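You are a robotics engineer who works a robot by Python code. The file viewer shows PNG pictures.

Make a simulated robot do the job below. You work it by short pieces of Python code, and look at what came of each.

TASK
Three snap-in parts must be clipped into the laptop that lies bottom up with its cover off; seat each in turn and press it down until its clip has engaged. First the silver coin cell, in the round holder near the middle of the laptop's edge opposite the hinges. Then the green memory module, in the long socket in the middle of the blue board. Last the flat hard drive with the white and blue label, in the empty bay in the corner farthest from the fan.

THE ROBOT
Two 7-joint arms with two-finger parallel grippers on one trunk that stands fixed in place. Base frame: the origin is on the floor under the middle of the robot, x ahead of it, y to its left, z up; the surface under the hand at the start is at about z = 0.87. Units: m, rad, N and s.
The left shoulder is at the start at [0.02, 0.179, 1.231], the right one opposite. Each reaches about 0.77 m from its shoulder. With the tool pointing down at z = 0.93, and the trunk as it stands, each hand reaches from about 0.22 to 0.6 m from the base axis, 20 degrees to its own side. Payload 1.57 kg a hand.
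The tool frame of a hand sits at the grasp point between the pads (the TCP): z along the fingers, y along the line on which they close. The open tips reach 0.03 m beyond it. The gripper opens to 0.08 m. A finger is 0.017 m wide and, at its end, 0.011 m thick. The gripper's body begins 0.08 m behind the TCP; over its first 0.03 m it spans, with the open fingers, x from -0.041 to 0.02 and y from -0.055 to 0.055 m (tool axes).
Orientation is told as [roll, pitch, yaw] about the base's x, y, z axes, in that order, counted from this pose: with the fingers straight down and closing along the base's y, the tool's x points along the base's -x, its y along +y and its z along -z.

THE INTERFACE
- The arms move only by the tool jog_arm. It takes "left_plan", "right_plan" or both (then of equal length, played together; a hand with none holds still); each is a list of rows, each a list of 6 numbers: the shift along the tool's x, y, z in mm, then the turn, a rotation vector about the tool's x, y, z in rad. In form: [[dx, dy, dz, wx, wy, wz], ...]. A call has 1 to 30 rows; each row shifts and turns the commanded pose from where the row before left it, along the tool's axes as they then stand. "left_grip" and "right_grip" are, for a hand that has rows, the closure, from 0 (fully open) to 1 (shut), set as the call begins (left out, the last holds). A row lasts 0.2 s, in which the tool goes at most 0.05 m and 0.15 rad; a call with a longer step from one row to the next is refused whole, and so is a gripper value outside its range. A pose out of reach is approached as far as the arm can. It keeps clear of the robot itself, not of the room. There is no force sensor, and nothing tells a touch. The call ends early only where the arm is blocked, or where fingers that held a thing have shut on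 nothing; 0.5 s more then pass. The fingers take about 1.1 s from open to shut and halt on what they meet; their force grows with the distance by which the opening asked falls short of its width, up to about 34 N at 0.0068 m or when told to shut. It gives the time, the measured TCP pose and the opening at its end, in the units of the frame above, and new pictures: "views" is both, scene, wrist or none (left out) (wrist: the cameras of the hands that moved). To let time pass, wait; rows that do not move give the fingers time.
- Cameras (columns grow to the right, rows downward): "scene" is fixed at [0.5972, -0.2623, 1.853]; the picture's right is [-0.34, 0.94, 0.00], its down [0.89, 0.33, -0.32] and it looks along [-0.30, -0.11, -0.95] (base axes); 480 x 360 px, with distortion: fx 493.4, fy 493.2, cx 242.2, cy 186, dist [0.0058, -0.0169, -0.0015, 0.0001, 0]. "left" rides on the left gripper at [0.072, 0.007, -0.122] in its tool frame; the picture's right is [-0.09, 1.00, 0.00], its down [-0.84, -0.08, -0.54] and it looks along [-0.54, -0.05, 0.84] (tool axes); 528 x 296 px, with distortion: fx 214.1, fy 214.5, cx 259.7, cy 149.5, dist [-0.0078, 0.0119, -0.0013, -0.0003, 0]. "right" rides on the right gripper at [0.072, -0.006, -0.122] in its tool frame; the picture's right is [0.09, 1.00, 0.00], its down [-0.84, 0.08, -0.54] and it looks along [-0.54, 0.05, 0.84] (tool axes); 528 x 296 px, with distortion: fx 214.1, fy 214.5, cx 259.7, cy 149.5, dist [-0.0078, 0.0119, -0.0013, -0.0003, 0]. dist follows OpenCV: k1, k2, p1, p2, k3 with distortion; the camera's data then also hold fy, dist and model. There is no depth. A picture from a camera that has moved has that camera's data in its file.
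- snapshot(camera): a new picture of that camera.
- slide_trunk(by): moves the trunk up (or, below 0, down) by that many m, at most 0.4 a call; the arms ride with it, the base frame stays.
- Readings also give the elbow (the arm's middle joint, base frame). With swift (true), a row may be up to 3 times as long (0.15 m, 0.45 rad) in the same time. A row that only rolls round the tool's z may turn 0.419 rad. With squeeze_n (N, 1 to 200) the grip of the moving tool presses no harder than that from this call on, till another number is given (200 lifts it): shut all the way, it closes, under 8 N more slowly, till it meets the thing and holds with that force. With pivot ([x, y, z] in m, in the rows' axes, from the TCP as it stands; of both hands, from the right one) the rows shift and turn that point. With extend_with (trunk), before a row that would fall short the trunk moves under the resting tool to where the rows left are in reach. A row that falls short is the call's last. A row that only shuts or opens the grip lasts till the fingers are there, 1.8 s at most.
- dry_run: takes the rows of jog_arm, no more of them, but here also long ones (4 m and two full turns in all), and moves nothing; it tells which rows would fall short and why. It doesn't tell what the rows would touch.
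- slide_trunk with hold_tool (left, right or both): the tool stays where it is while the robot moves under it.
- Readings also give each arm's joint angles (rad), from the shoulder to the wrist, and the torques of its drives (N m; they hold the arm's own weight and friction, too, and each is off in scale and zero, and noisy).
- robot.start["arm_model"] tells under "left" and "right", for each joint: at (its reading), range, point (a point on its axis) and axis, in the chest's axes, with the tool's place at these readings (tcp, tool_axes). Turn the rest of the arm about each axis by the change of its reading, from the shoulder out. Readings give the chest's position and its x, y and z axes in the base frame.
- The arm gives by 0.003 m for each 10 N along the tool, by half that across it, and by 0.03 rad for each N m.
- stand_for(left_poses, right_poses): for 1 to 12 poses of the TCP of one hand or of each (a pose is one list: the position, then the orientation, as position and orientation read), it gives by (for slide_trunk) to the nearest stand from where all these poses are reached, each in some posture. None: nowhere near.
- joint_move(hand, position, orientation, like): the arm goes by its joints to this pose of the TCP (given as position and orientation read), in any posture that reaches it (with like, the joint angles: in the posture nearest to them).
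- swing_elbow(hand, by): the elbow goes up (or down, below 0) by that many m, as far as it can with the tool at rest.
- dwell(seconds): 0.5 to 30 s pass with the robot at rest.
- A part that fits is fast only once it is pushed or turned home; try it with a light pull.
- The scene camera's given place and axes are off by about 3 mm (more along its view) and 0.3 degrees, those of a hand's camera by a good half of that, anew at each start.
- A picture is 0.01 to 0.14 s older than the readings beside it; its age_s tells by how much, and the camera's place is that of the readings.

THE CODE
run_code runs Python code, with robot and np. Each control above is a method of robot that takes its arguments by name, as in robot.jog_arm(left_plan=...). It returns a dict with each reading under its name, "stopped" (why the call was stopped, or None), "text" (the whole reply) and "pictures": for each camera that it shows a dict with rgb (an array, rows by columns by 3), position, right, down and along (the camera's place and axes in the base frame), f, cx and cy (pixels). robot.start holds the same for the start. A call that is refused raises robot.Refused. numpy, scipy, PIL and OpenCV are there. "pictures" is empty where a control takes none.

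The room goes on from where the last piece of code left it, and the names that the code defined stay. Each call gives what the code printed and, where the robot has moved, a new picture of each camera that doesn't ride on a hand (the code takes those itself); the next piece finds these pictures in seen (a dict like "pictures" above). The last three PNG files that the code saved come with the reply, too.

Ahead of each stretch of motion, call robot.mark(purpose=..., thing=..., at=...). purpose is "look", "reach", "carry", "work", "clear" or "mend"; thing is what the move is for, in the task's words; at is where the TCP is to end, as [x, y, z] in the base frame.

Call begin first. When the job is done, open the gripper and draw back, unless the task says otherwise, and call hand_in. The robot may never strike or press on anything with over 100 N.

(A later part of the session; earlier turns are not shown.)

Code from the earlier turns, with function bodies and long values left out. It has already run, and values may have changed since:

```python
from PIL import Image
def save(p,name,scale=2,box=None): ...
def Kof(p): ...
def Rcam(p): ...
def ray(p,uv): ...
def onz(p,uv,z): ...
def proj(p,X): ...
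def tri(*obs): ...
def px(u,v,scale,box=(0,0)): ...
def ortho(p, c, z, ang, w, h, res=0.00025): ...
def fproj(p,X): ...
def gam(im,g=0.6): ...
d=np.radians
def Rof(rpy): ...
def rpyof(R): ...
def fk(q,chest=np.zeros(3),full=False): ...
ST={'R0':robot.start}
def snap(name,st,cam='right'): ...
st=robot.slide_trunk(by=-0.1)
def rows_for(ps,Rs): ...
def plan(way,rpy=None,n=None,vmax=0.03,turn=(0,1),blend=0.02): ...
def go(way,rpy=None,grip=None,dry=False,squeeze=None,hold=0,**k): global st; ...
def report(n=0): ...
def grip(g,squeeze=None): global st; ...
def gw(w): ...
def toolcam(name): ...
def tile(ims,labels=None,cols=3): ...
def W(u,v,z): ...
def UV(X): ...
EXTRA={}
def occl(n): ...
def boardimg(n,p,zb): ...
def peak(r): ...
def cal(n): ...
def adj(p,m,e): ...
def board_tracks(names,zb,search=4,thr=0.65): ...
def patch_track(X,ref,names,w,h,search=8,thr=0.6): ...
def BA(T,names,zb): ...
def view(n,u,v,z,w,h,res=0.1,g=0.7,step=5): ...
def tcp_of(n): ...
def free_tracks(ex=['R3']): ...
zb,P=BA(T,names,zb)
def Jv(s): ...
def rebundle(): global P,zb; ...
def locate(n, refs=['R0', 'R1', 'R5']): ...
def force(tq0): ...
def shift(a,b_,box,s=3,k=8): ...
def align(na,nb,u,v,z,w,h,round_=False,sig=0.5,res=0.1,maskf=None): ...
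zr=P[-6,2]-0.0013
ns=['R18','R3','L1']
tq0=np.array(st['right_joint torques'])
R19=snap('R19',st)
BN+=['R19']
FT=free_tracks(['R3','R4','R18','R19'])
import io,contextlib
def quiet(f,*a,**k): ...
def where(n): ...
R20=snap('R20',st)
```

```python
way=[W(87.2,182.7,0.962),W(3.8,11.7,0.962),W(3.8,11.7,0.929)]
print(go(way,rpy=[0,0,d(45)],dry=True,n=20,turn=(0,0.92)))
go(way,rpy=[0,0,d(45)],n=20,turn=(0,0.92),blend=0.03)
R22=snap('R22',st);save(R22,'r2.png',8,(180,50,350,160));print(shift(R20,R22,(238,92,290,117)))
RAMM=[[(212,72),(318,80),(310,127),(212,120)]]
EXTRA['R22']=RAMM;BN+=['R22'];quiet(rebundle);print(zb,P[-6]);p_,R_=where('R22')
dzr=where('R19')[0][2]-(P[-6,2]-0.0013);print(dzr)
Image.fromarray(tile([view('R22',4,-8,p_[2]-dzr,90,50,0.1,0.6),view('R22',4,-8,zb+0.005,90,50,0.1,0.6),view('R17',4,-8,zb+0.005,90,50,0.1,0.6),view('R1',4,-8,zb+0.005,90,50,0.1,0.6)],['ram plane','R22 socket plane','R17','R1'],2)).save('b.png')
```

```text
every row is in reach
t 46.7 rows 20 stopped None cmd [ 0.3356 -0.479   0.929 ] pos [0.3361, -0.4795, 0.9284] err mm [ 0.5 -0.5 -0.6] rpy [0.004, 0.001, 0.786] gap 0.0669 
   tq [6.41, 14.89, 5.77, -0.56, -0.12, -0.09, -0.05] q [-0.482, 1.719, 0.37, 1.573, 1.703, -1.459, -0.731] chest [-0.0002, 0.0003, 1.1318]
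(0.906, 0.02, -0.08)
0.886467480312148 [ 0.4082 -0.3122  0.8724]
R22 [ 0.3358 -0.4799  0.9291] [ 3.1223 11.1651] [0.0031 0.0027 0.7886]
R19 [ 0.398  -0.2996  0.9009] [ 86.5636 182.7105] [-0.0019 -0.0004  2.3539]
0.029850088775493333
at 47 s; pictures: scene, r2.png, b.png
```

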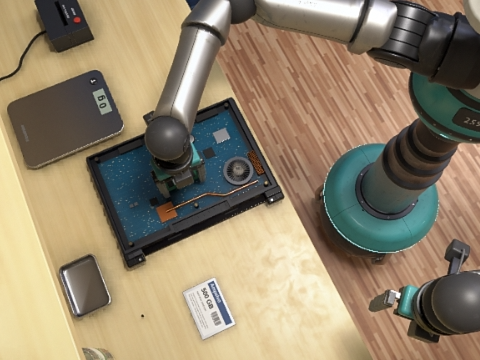

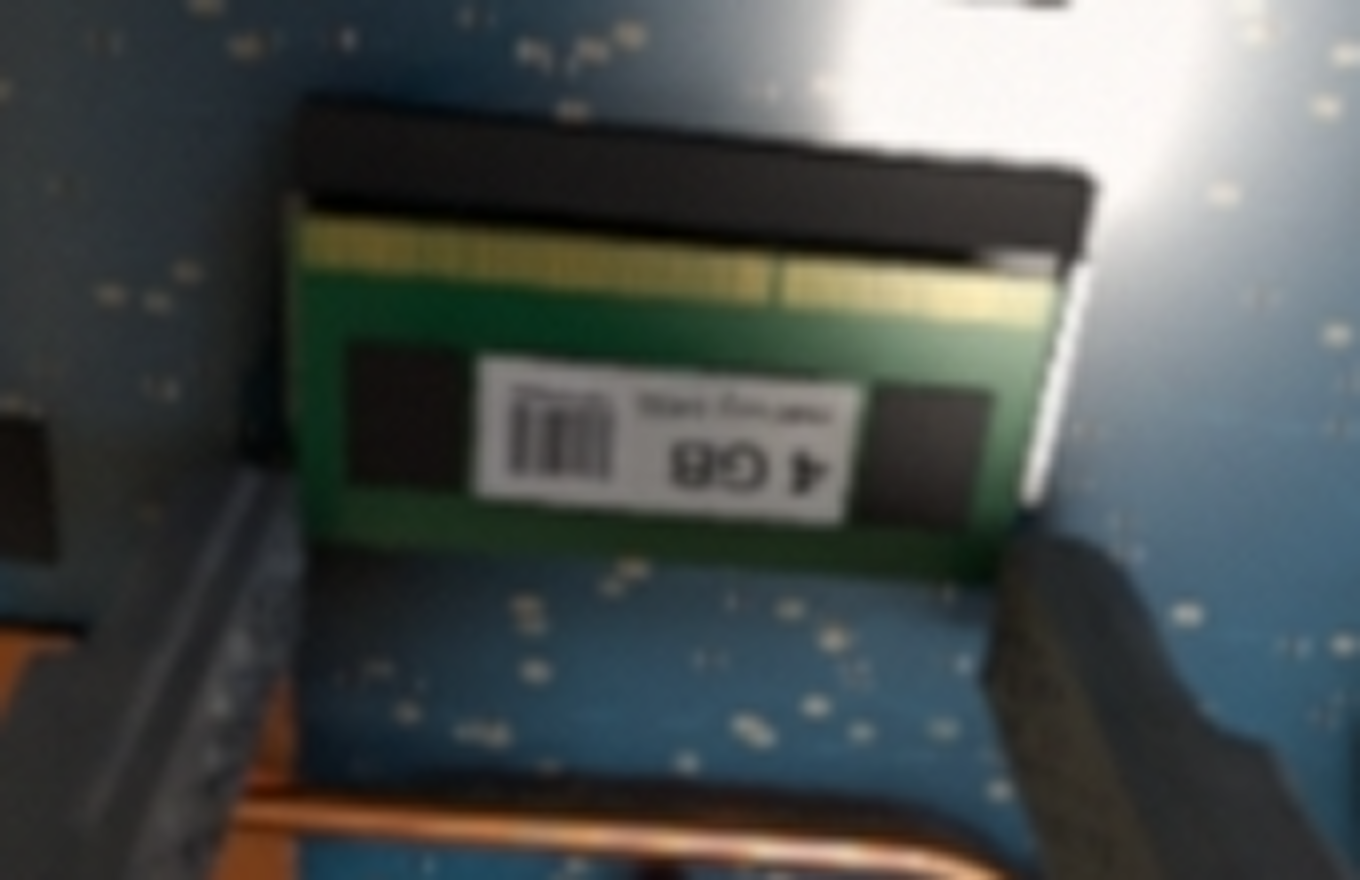

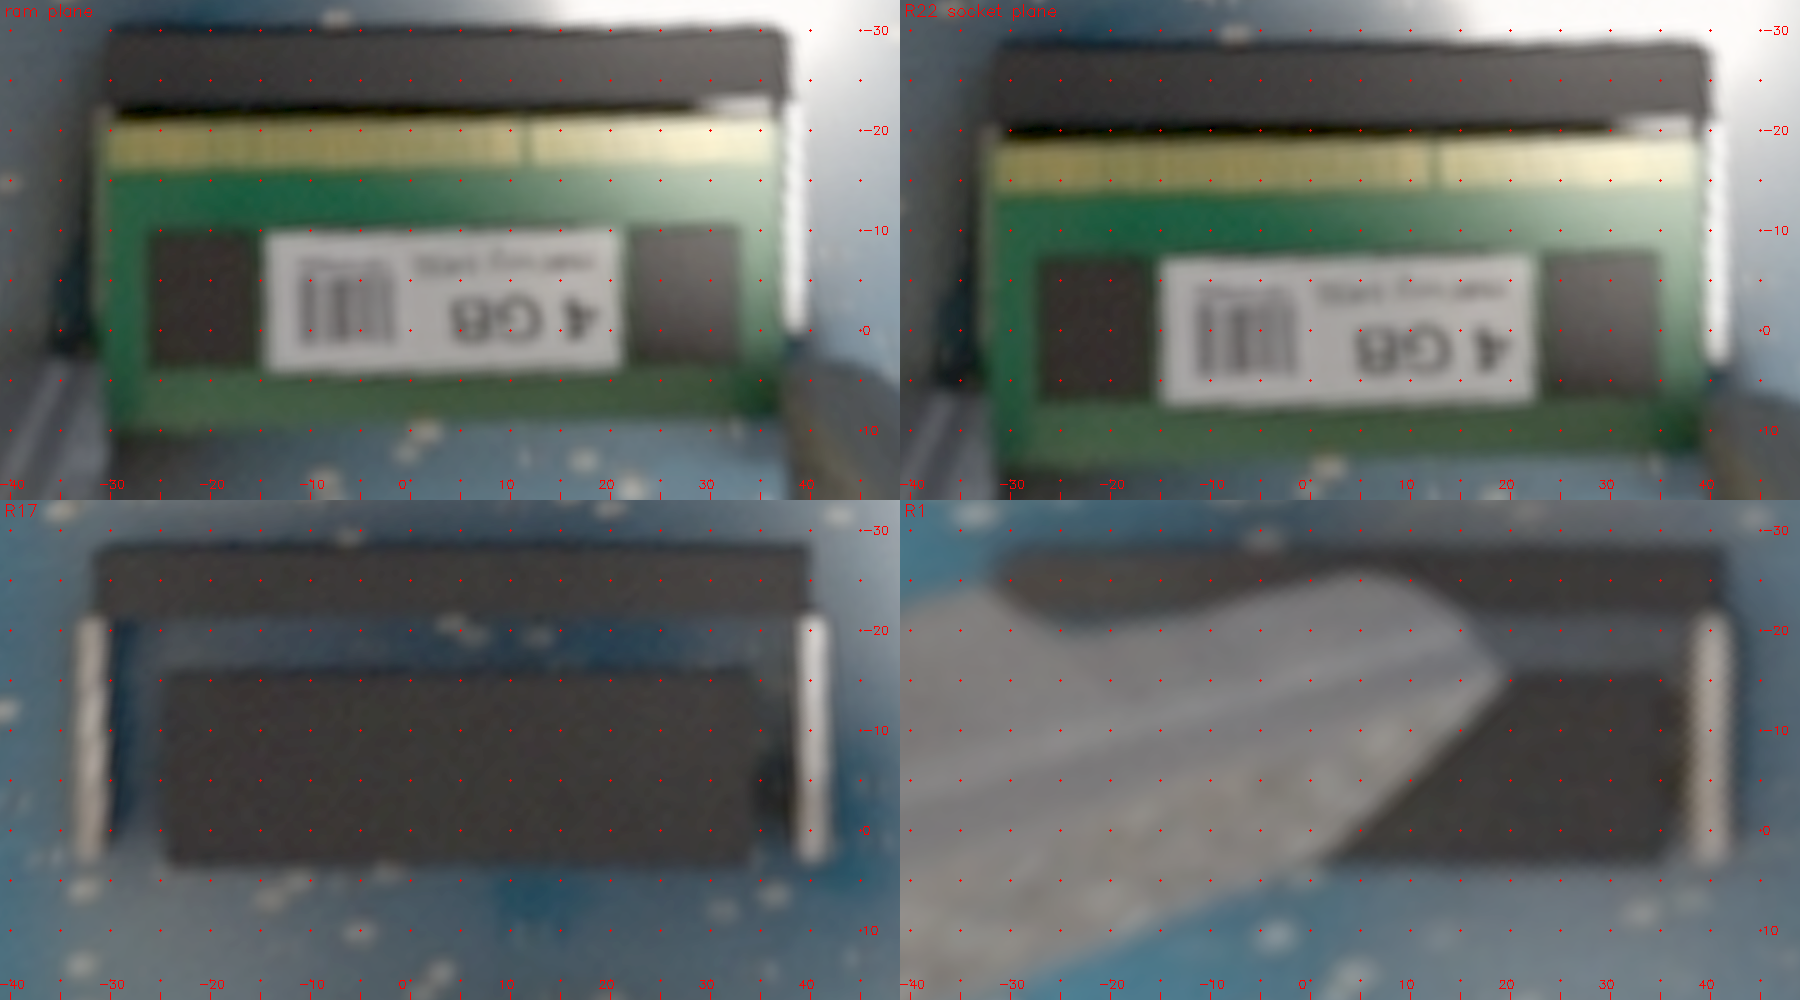

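```python
tq0=np.array(st['right_joint torques'])
go([W(4.45,12.5,0.9265),W(4.45,12.5,0.9210)],rpy=[0,0,d(45)-0.004],n=5,turn=(0,0.5),blend=0.001);force(tq0)
R23=snap('R23',st);EXTRA['R23']=RAMM;print(shift(R22,R23,(238,92,290,117)),shift(R22,R23,(268,82,285,93)))
REF=['R0','R1','R17','R22']
p_,R_=locate('R23',REF)
Image.fromarray(tile([view('R23',4,-8,p_[2]-dzr,90,50,0.06,0.6)],['ram plane'],1)).save('b.png')
```

```text
t 47.9 rows 5 stopped None cmd [ 0.3357 -0.478   0.921 ] pos [0.335, -0.4771, 0.921] err mm [-0.7  0.9  0. ] rpy [0.0, 0.001, 0.781] gap 0.0669 
   tq [5.66, 15.85, 5.79, -0.8, 0.08, 0.0, -0.05] q [-0.494, 1.717, 0.361, 1.578, 1.7, -1.436, -0.721] chest [-0.0002, 0.0003, 1.1318]
force on tip [-0.2 -0.5  0.1]
(0.999, 0.01, 0.01) (0.994, -0.05, 0.04)
R23 30 rms 0.13 tcp [ 0.3354 -0.4793  0.9217] uv [ 3.84 11.36] rpy [0.0016 0.0012 0.7801]
at 48 s; pictures: scene, b.png
```

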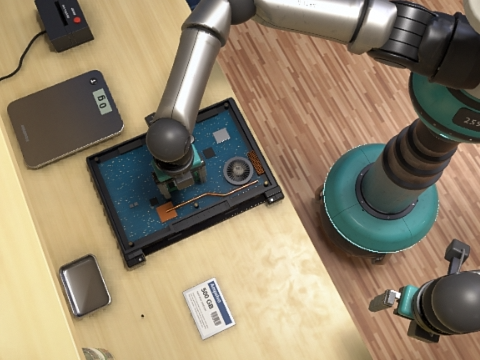

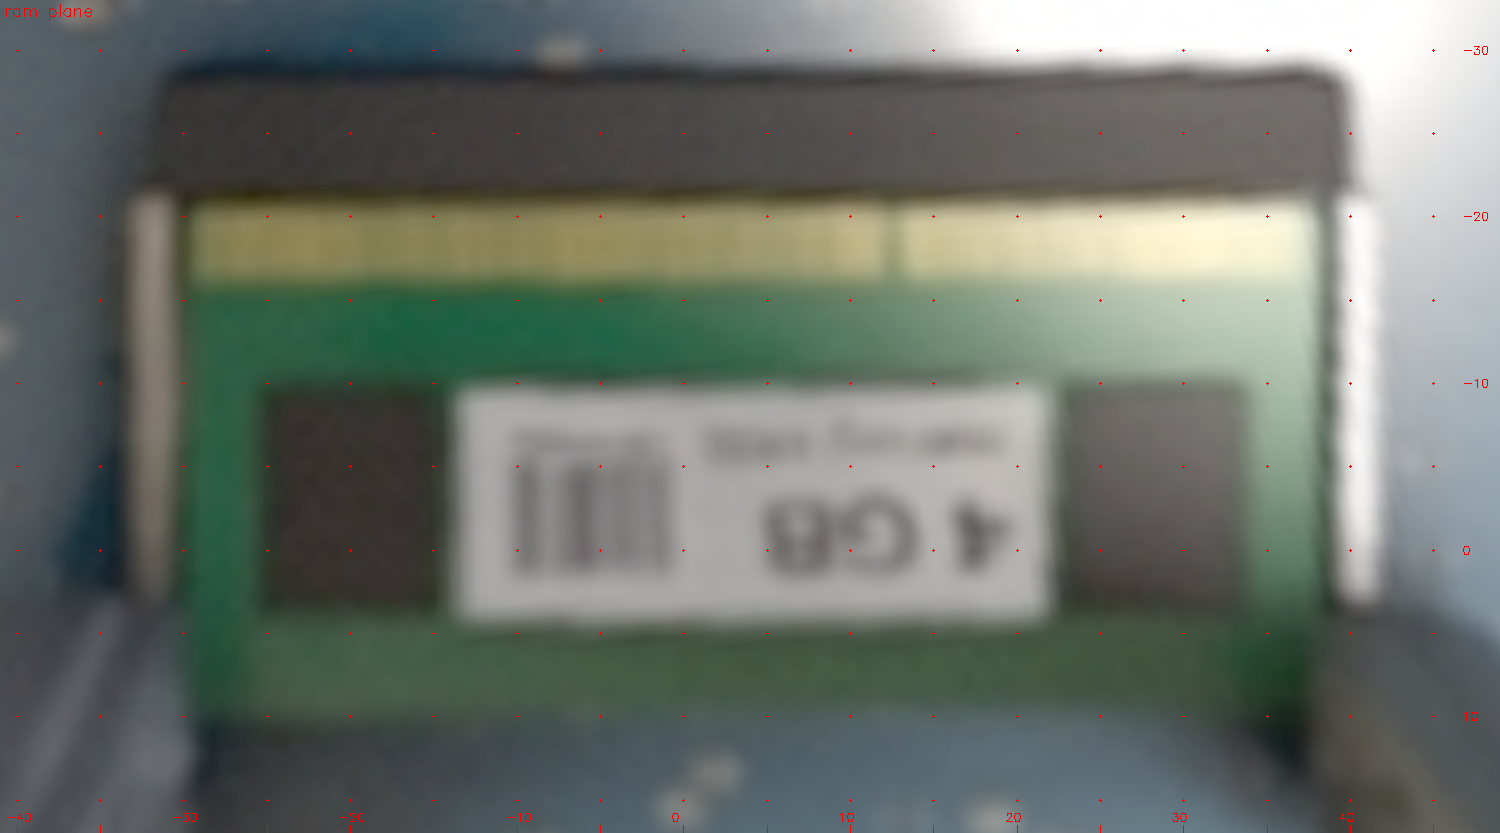

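```python
go([W(4.45,12.7,0.9200)],n=2);force(tq0)
R24=snap('R24',st);EXTRA['R24']=RAMM;print(shift(R23,R24,(238,92,290,117)),shift(R23,R24,(268,82,285,93)));locate('R24',REF)
robot.mark(purpose='clear',thing='green memory module',at=list(W(4.6,-3.5,0.933)))
grip(gw(0.073))
go([W(4.45,12.7,0.933),W(4.6,-3.5,0.933)],n=4,blend=0.005)
R25=snap('R25',st);EXTRA['R25']=[[(212,85),(318,92),(310,140),(212,135)]];locate('R25',REF)
Image.fromarray(tile([view(n,4,-8,zb+0.005,90,50,0.1,0.6) for n in ['R24','R25']],['R24','R25'],2)).save('b.png')
align('R24','R25',4,-3.5,zb+0.0062,42,20)
```

```text
t 48.4 rows 2 stopped None cmd [ 0.3358 -0.4779  0.92  ] pos [0.3356, -0.4785, 0.9201] err mm [-0.2 -0.6  0.1] rpy [0.001, 0.002, 0.78] gap 0.0669 
   tq [5.78, 15.8, 5.48, -0.73, -0.02, -0.03, -0.02] q [-0.497, 1.717, 0.361, 1.578, 1.7, -1.433, -0.721] chest [-0.0002, 0.0003, 1.1318]
force on tip [-0.1 -0.1  0.5]
(1.0, -0.0, -0.0) (0.996, 0.01, 0.01)
R24 30 rms 0.13 tcp [ 0.3355 -0.4795  0.9208] uv [ 3.62 11.32] rpy [0.0036 0.0012 0.7804]
t 49.0 rows 1 stopped None cmd [ 0.3358 -0.4779  0.92  ] pos [0.3356, -0.4785, 0.9201] err mm [-0.2 -0.6  0.1] rpy [0.001, 0.002, 0.78] gap 0.073 
   tq [5.93, 15.08, 5.67, -0.64, 0.0, -0.05, -0.03] q [-0.497, 1.717, 0.361, 1.578, 1.7, -1.433, -0.721] chest [-0.0002, 0.0003, 1.1318]
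t 50.2 rows 4 stopped None cmd [ 0.3243 -0.4892  0.933 ] pos [0.324, -0.4892, 0.9324] err mm [-0.3  0.  -0.6] rpy [0.001, 0.002, 0.78] gap 0.073 
   tq [5.75, 16.65, 6.06, -0.25, -0.02, -0.04, -0.03] q [-0.391, 1.635, 0.368, 1.574, 1.63, -1.55, -0.752] chest [-0.0002, 0.0003, 1.1318]
R25 33 rms 0.14 tcp [ 0.3243 -0.4911  0.9334] uv [ 3.28 -4.89] rpy [0.0016 0.0016 0.78  ]
R24 R25 cc 0.964 du,dv [ 0.05 -0.04] deg -0.14
at 50 s; pictures: scene, b.png
```

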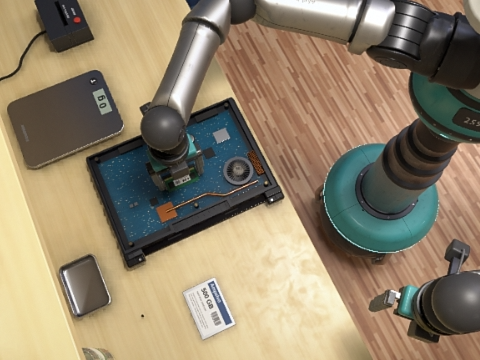

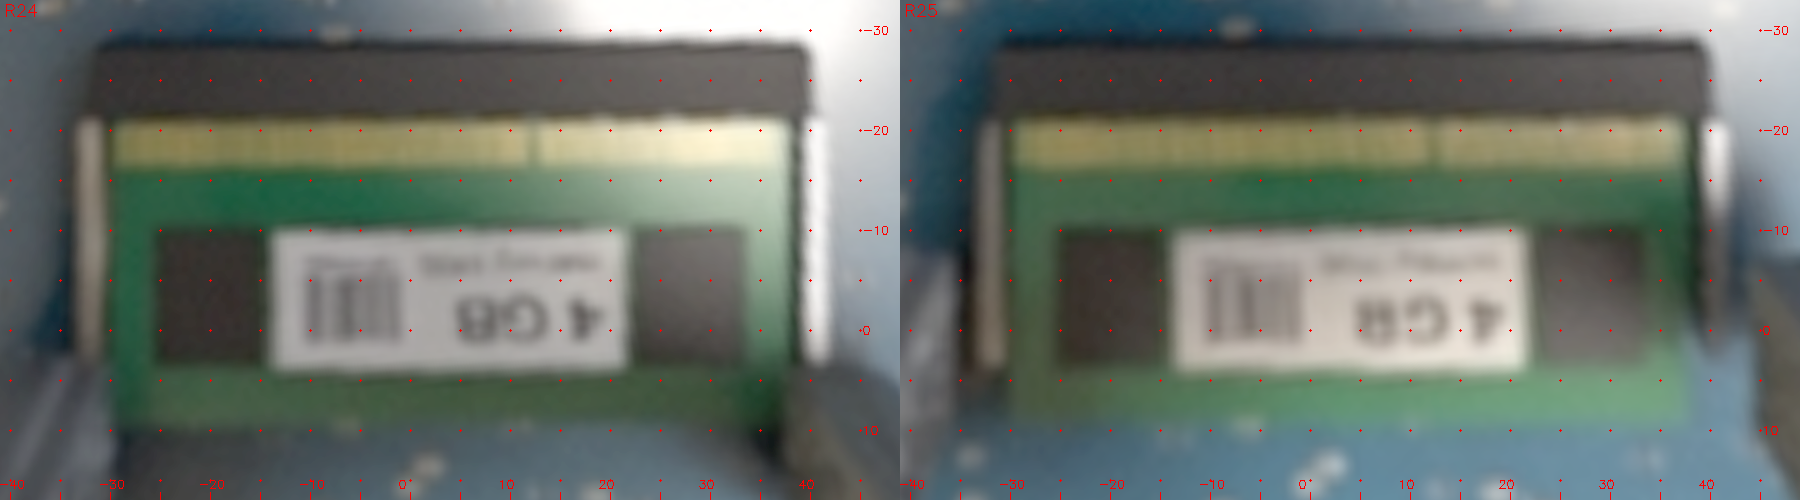

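```python
robot.mark(purpose='work',thing='green memory module',at=list(W(4.2,-4.5,0.924)))
A=W(5.2,-3.2,0.9237)
go([W(5.2,-3.2,0.928)],n=4,grip=gw(0.028),squeeze=14)
R26=snap('R26',st);EXTRA['R26']=EXTRA['R25'];locate('R26',REF);align('R25','R26',4,-3.5,zb+0.0062,24,20)
tq0=(np.array(st['right_joint torques'])+np.array([5.8,15.8,5.8,-0.55,0,-0.04,-0.03]))/2
go([A,A+np.array([-0.0018,0,-0.0135])],n=7,hold=3,blend=0.001);force(tq0)
R27=snap('R27',st);EXTRA['R27']=EXTRA['R25'];locate('R27',REF);align('R26','R27',4,-3.5,zb+0.0062,24,20)
Image.fromarray(tile([view(n,4,-8,zb+0.005,90,50,0.1,0.6) for n in ['R26','R27']],['R26','R27'],2)).save('b.png')
```

```text
t 53.4 rows 4 stopped None cmd [ 0.3241 -0.4886  0.928 ] pos [0.3245, -0.4894, 0.9289] err mm [ 0.4 -0.8  0.9] rpy [-0.001, 0.002, 0.78] gap 0.029 
   tq [5.11, 15.53, 5.86, -0.19, -0.1, -0.06, 0.02] q [-0.4, 1.637, 0.361, 1.578, 1.632, -1.532, -0.749] chest [-0.0002, 0.0003, 1.1318]
R26 36 rms 0.11 tcp [ 0.3249 -0.4902  0.9292] uv [ 3.48 -3.79] rpy [0.0012 0.002  0.7803]
R25 R26 cc 0.951 du,dv [-0.05 -0.04] deg -0.26
t 55.5 rows 10 stopped None cmd [ 0.3223 -0.4886  0.9102] pos [0.3249, -0.4882, 0.9233] err mm [ 2.6  0.4 13.1] rpy [-0.005, -0.001, 0.781] gap 0.029 
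   tq [-0.4, 6.3, -0.73, 0.04, 0.07, 0.9, -0.05] q [-0.41, 1.637, 0.351, 1.58, 1.628, -1.508, -0.749] chest [-0.0004, 0.002, 1.1304]
force on tip [-4.3 -0.6 26.9]
R27 35 rms 0.12 tcp [ 0.3244 -0.4894  0.924 ] uv [ 4.23 -3.54] rpy [-0.0052  0.0001  0.7809]
R26 R27 cc 0.954 du,dv [0.42 0.43] deg 0.30
at 56 s; pictures: scene, b.png
```

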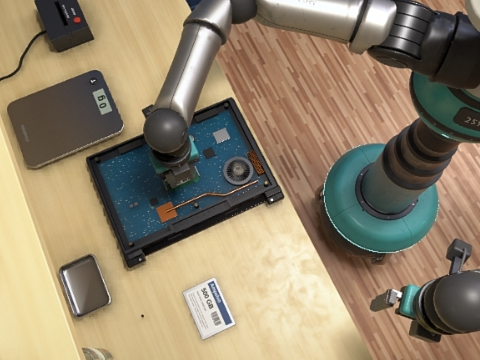

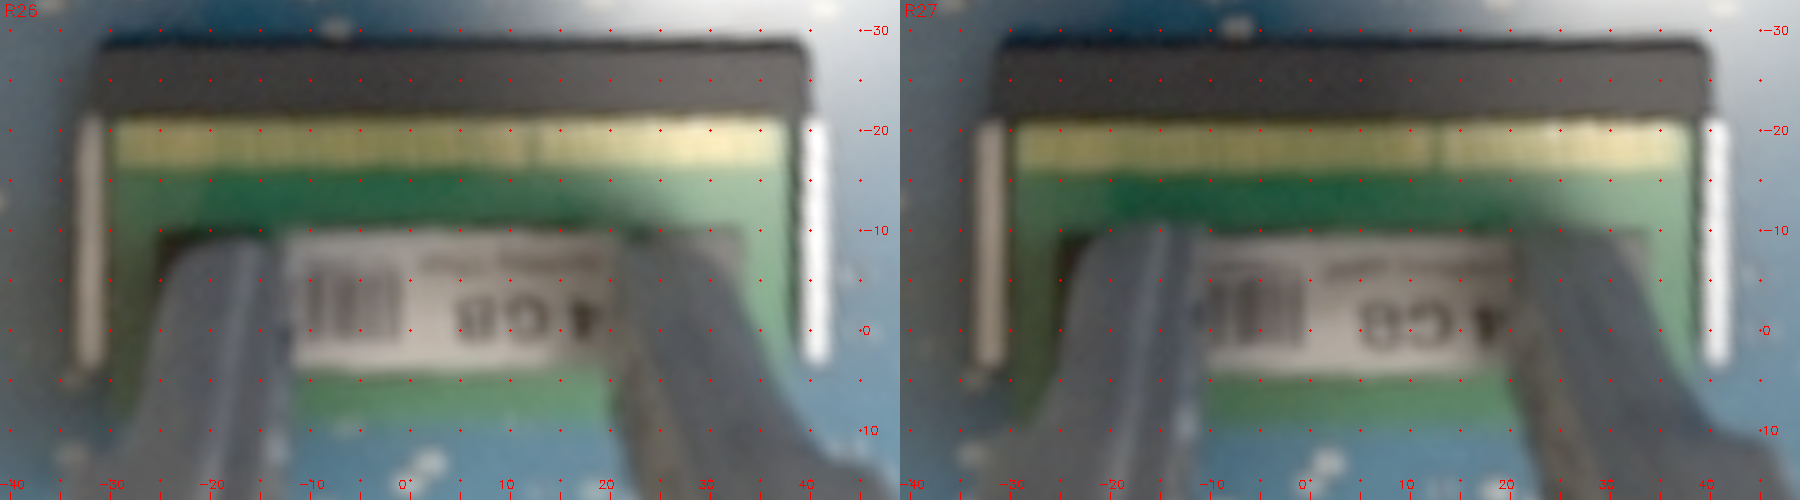

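```python
robot.mark(purpose='work',thing='green memory module',at=list(W(2,13,0.921)))
go([A,W(5.2,-3.2,0.929)],n=5,blend=0.001)
R28=snap('R28',st);EXTRA['R28']=EXTRA['R25'];locate('R28',REF);align('R26','R28',4,-3.5,zb+0.0062,24,20)
go([W(3.0,14.3,0.929)],n=4,grip=gw(0.078))
go([W(3.0,14.3,0.9200)],n=3)
R29=snap('R29',st);EXTRA['R29']=RAMM;locate('R29',REF);align('R28','R29',4,-3.5,zb+0.0062,24,20)
Image.fromarray(tile([view(n,4,-8,zb+0.005,100,50,0.1,0.6) for n in ['R28','R29']],['R28','R29'],2)).save('b.png')
```

```text
t 56.8 rows 5 stopped None cmd [ 0.3241 -0.4886  0.929 ] pos [0.325, -0.4889, 0.9285] err mm [ 0.9 -0.3 -0.5] rpy [0.002, 0.001, 0.782] gap 0.029 
   tq [5.94, 15.74, 6.05, -0.41, -0.02, -0.15, -0.03] q [-0.393, 1.635, 0.353, 1.583, 1.63, -1.532, -0.745] chest [-0.0001, -0.0004, 1.1309]
R28 35 rms 0.11 tcp [ 0.3244 -0.4895  0.9283] uv [ 4.37 -3.67] rpy [0.0022 0.0019 0.7802]
R26 R28 cc 0.974 du,dv [0.36 0.54] deg 0.49
t 57.9 rows 4 stopped None cmd [ 0.338  -0.4778  0.929 ] pos [0.3393, -0.4783, 0.9277] err mm [ 1.3 -0.5 -1.3] rpy [0.002, 0.001, 0.782] gap 0.0784 
   tq [5.68, 15.85, 5.96, -0.78, 0.12, 0.03, 0.0] q [-0.478, 1.737, 0.349, 1.569, 1.719, -1.44, -0.724] chest [-0.0001, -0.0004, 1.1309]
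t 58.9 rows 3 stopped None cmd [ 0.338  -0.4778  0.92  ] pos [0.3378, -0.4775, 0.9185] err mm [-0.2  0.3 -1.5] rpy [0.002, -0.001, 0.782] gap 0.0784 
   tq [5.87, 15.48, 5.69, -0.85, -0.01, -0.03, -0.01] q [-0.504, 1.74, 0.342, 1.569, 1.721, -1.405, -0.724] chest [-0.0001, -0.0004, 1.1309]
R29 26 rms 0.14 tcp [ 0.338  -0.4789  0.919 ] uv [ 2.26 13.49] rpy [0.0023 0.0006 0.7819]
R28 R29 cc 0.943 du,dv [ 0.13 -0.04] deg 0.18
at 59 s; pictures: scene, b.png
```

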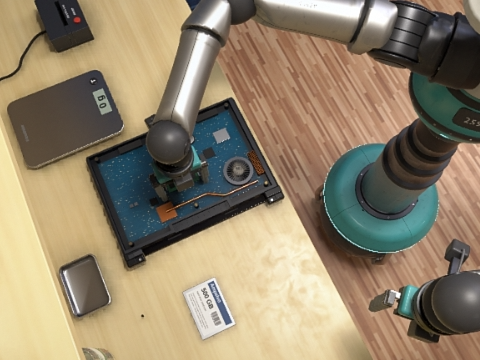

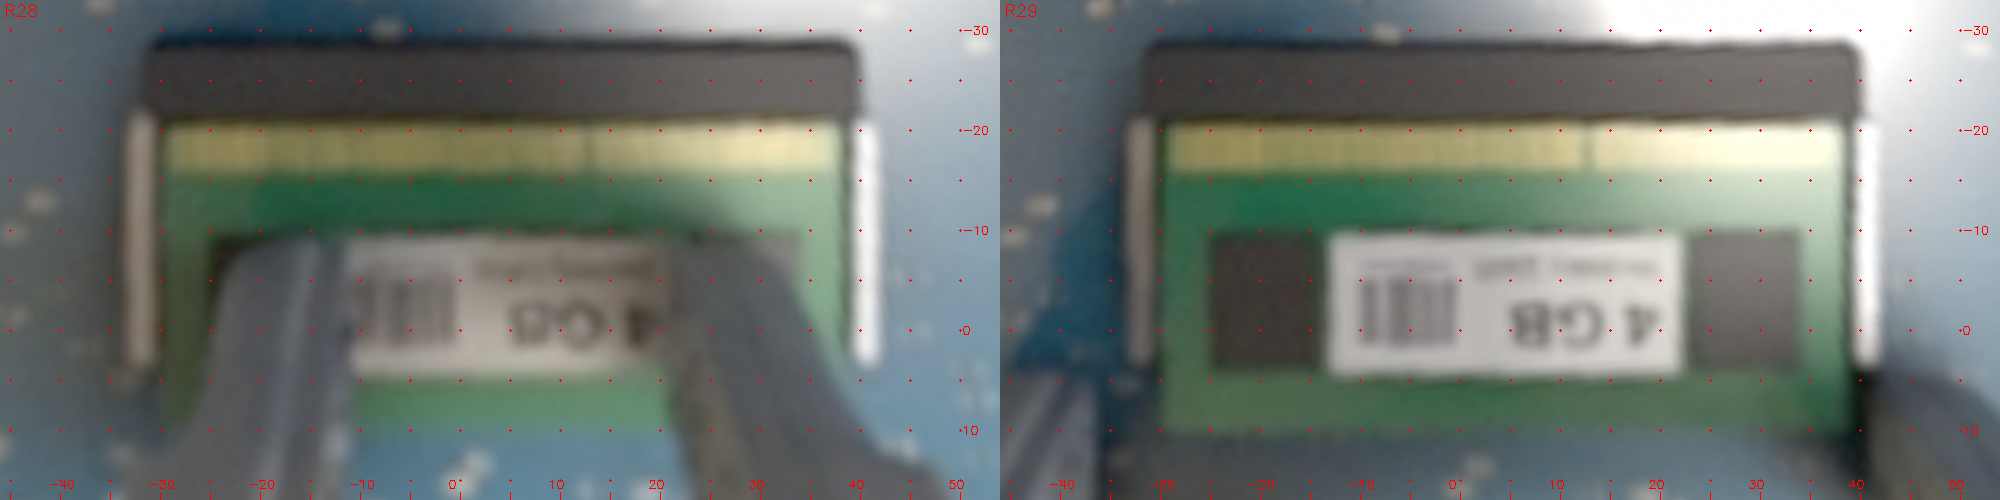

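```python
grip(1,squeeze=1)
R30=snap('R30',st);EXTRA['R30']=RAMM;locate('R30',REF);align('R29','R30',4,-3.5,zb+0.0062,42,20)
Image.fromarray(tile([view(n,4,-8,zb+0.005,100,50,0.1,0.6) for n in ['R29','R30']],['R29','R30'],2)).save('b.png')
```

```text
t 64.1 rows 1 stopped None cmd [ 0.338  -0.4778  0.92  ] pos [0.337, -0.4756, 0.9181] err mm [-1.   2.2 -1.9] rpy [0.003, -0.001, 0.782] gap 0.0688 
   tq [6.52, 15.75, 6.32, -1.08, -0.55, 0.36, -0.02] q [-0.503, 1.738, 0.342, 1.571, 1.723, -1.408, -0.724] chest [-0.0002, -0.0002, 1.1309]
R30 29 rms 0.12 tcp [ 0.3372 -0.4781  0.9191] uv [ 3.48 13.5 ] rpy [ 0.0051 -0.0001  0.7811]
R29 R30 cc 0.985 du,dv [-0.06 -0.  ] deg 0.07
at 65 s; pictures: scene, b.png
```

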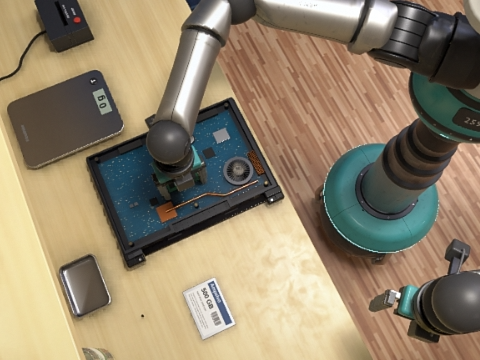

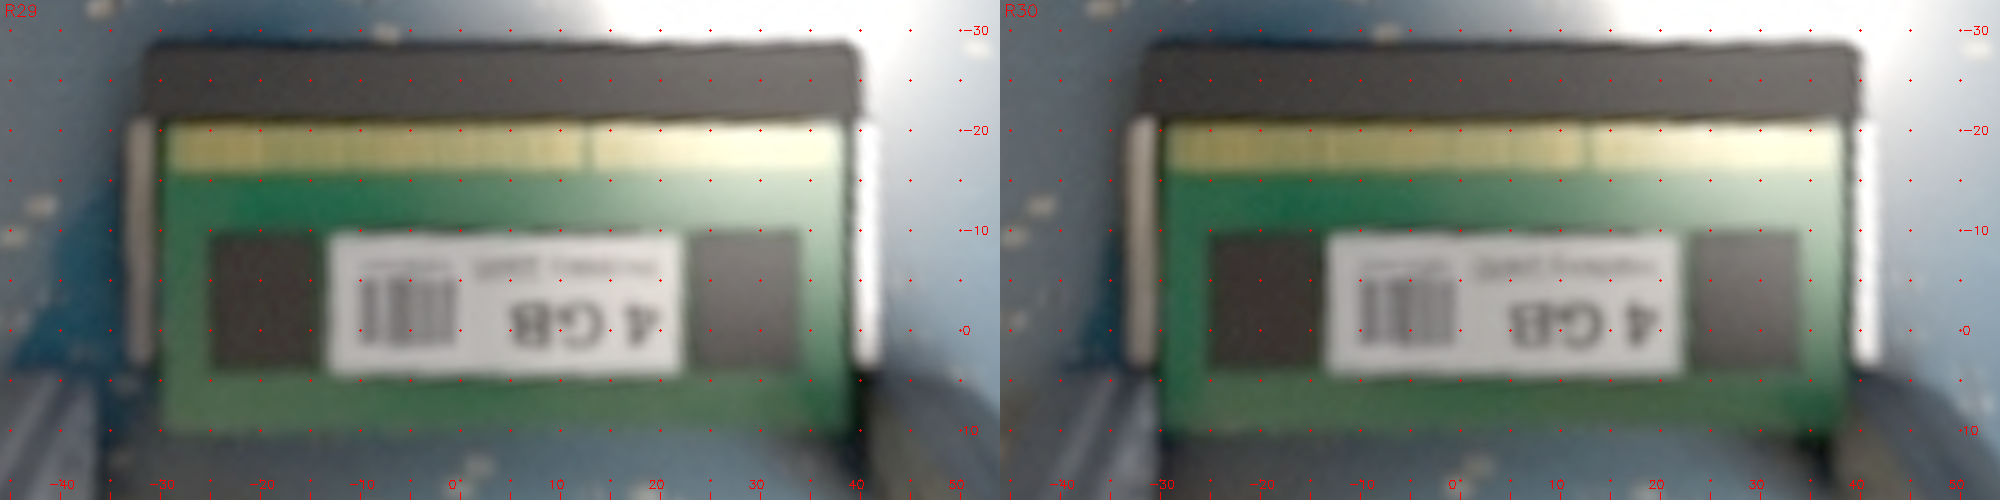

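```python
ns=['S','R0','R1','R9']
Image.fromarray(tile([view(n,-80,-80,zb,170,130,0.18,0.5,10) for n in ns],ns,2)).save('a.png')
hu,hv=UV([0.541,-0.347,0]);print(hu,hv,P[-1])
ns=['S','R0','R2','R3','L0','L1']
Image.fromarray(tile([view(n,hu,hv,P[-1,2],100,130,0.18,0.7,10) for n in ns],ns,3)).save('b.png')
save(R30,'r.png',3)
```

```text
-48.08326112068523 250.31580054003783 [ 0.5702 -0.3362  0.8759]
at 65 s; pictures: a.png, b.png, r.png
```

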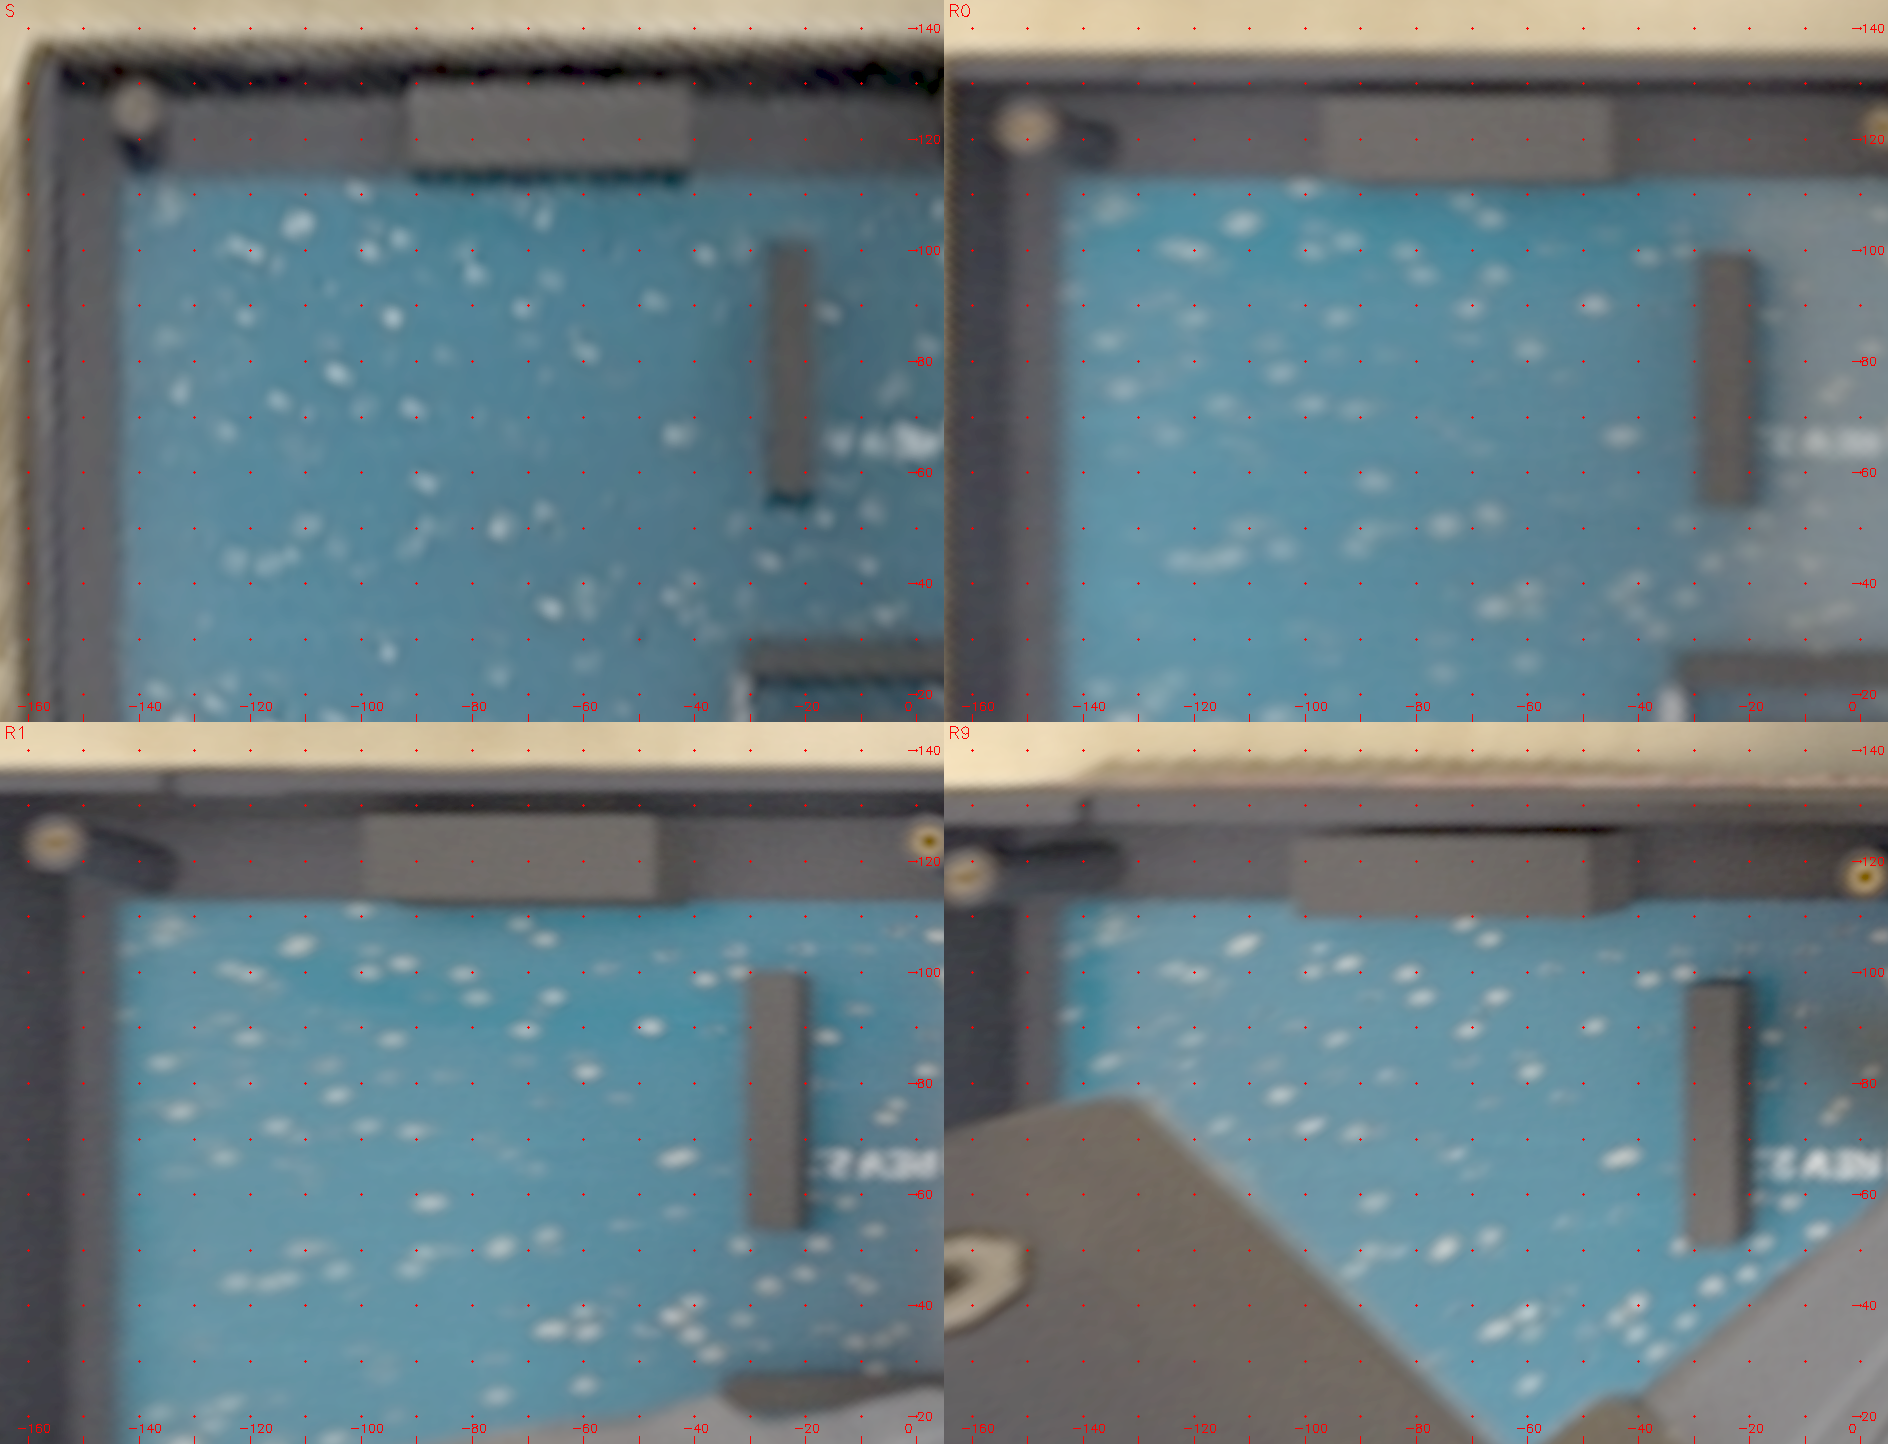

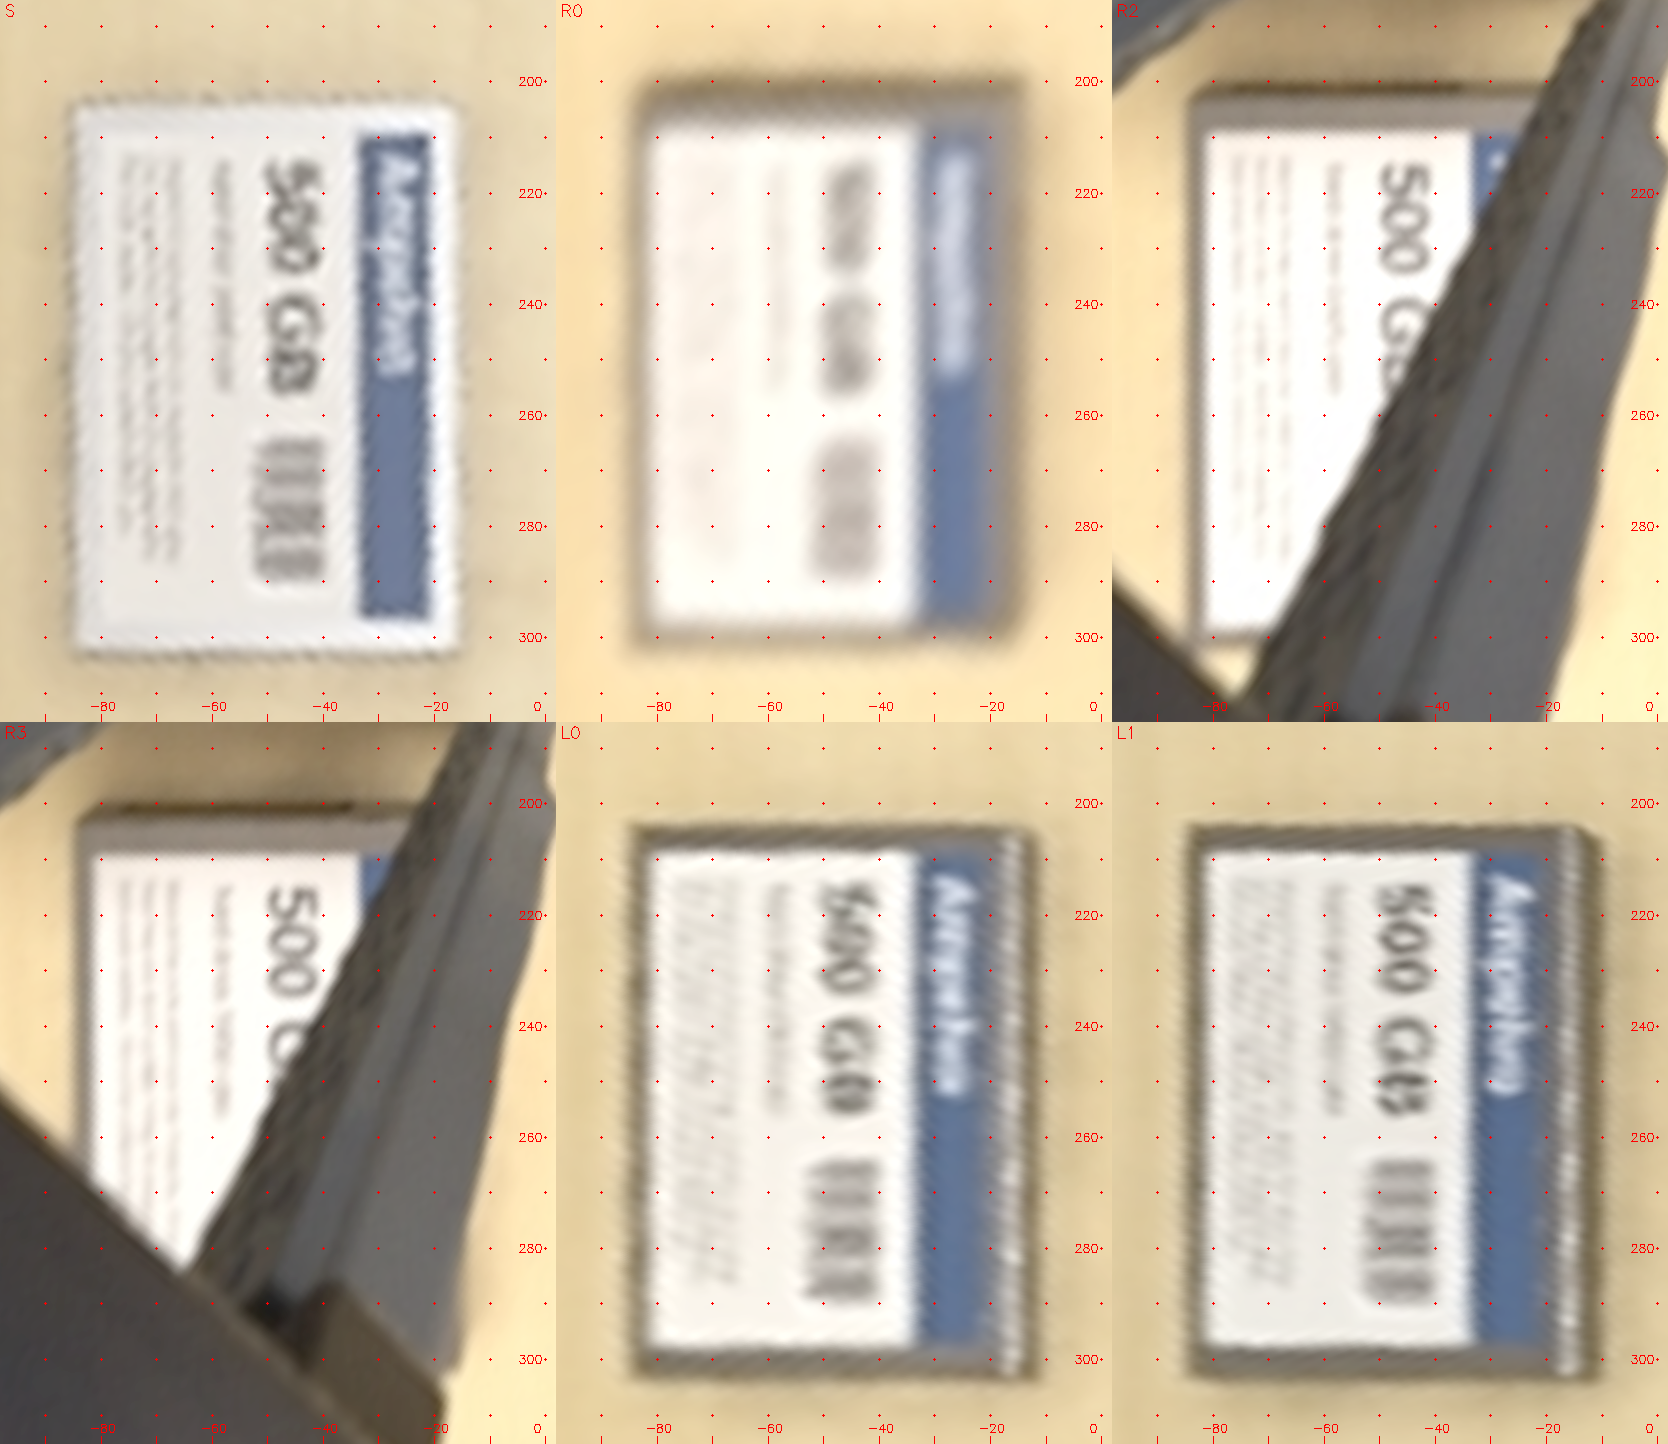

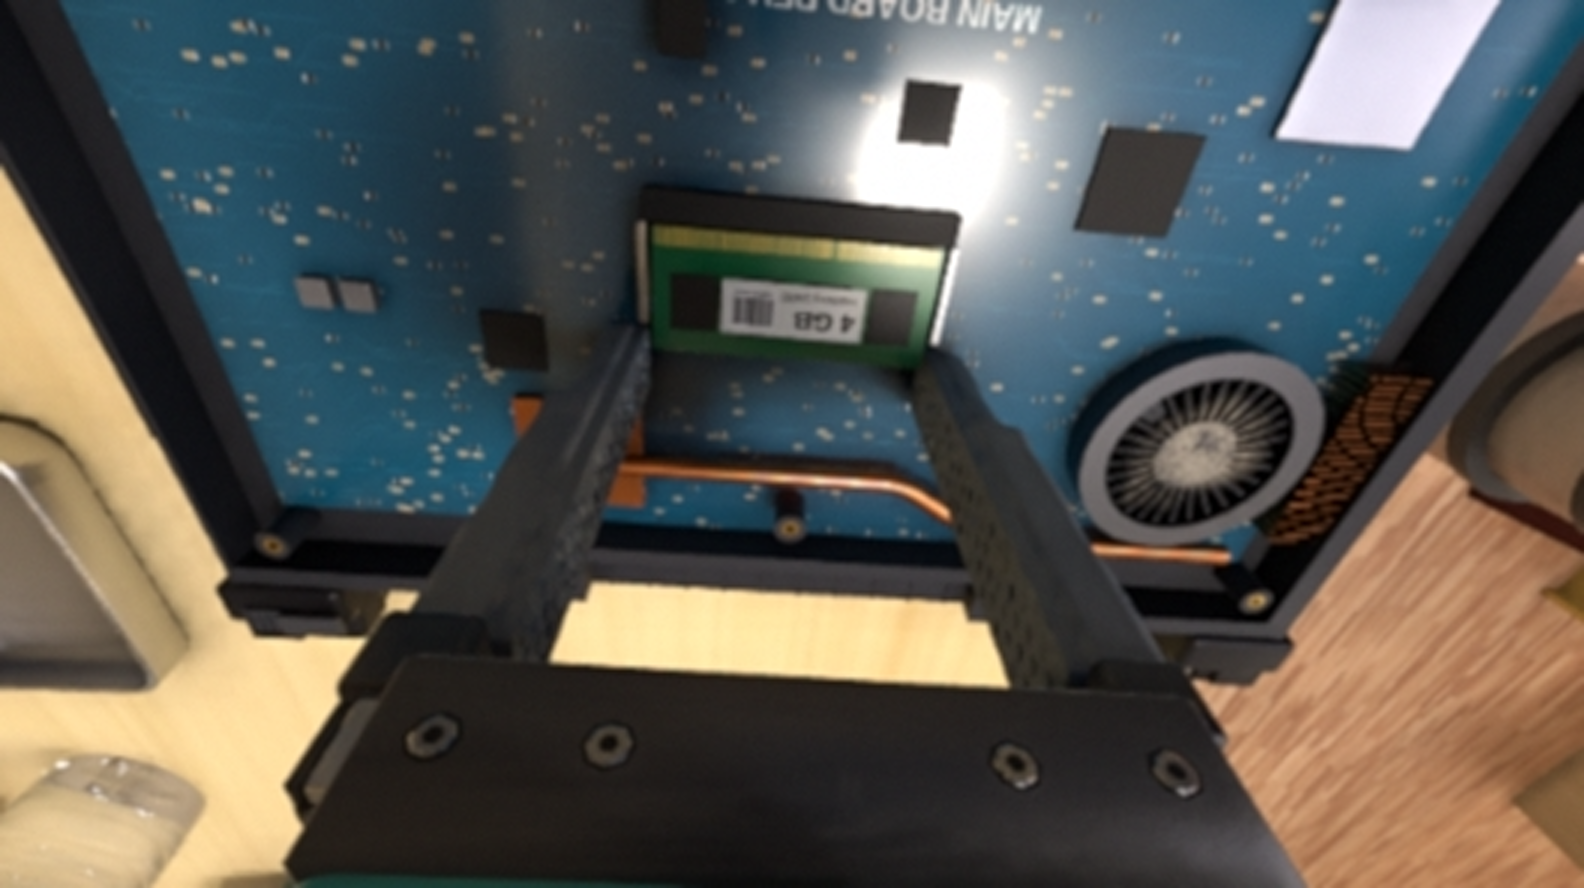

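```python
def tcp_for(T,rpy): return np.array(T)-0.0316*Rof(rpy)[:,2]
ZT=0.8690
for t in [10,12,14,16,18]:
    rp=[0,-d(t),d(45)];zt_=ZT+0.0005+0.0085*np.sin(d(t))
    G=tcp_for(W(-49.6,279.5,zt_),rp)
    wr=G-0.21*Rof(rp)[:,2]-np.array([0.02,-0.179,1.131])
    print(t,G,np.linalg.norm(wr),go([W(3.0,14.3,0.962),G+[0,0,0.06],G],rpy=rp,dry=True,vmax=0.04,blend=0.03))
Image.fromarray(tile([view(n,-50,205,0.8725,100,30,0.06,0.5,5) for n in ['R2','R3','R4']],None,1)).save('b.png')
ns=['S','R1','R9','R16']
Image.fromarray(tile([view(n,-60,-88,zb+0.006,100,90,0.12,0.5,5) for n in ns],ns,2)).save('a.png')
```

```text
10 [ 0.5588 -0.3313  0.9021] 0.543527193711466 right hand would fall short: row 11, 13 (row 11: joint 1, 2 at its end (1 is at the shoulder); short by 0.022 m and 0.017 rad; another posture of the arm reaches the last pose; with extend_with the robot looks for a place from which the rows are in reach)
12 [ 0.5581 -0.3321  0.9022] 0.5400270016366935 right hand would fall short: row 11, 12, 14 (row 11: joint 1, 2 at its end (1 is at the shoulder); short by 0.014 m and 0.0 rad; another posture of the arm reaches the last pose; with extend_with the robot looks for a place from which the rows are in reach)
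14 [ 0.5573 -0.3328  0.9022] 0.5366734931433909 right hand would fall short: row 11, 12, 14 (row 11: joint 1, 2 at its end (1 is at the shoulder); short by 0.006 m and 0.0 rad; another posture of the arm reaches the last pose; with extend_with the robot looks for a place from which the rows are in reach)
16 [ 0.5565 -0.3336  0.9022] 0.5334731126482216 right hand would fall short: row 12, 14 (row 12: joint 1, 2 at its end (1 is at the shoulder); short by 0.011 m and 0.0 rad; another posture of the arm reaches the last pose; with extend_with the robot looks for a place from which the rows are in reach)
18 [ 0.5558 -0.3343  0.9022] 0.5304321333280926 right hand would fall short: row 13 (row 13: joint 1, 2, 5 at its end (1 is at the shoulder); short by 0.007 m and 0.0 rad; another posture of the arm reaches the last pose; with extend_with the robot looks for a place from which the rows are in reach)
at 68 s; pictures: scene, b.png, a.png
```

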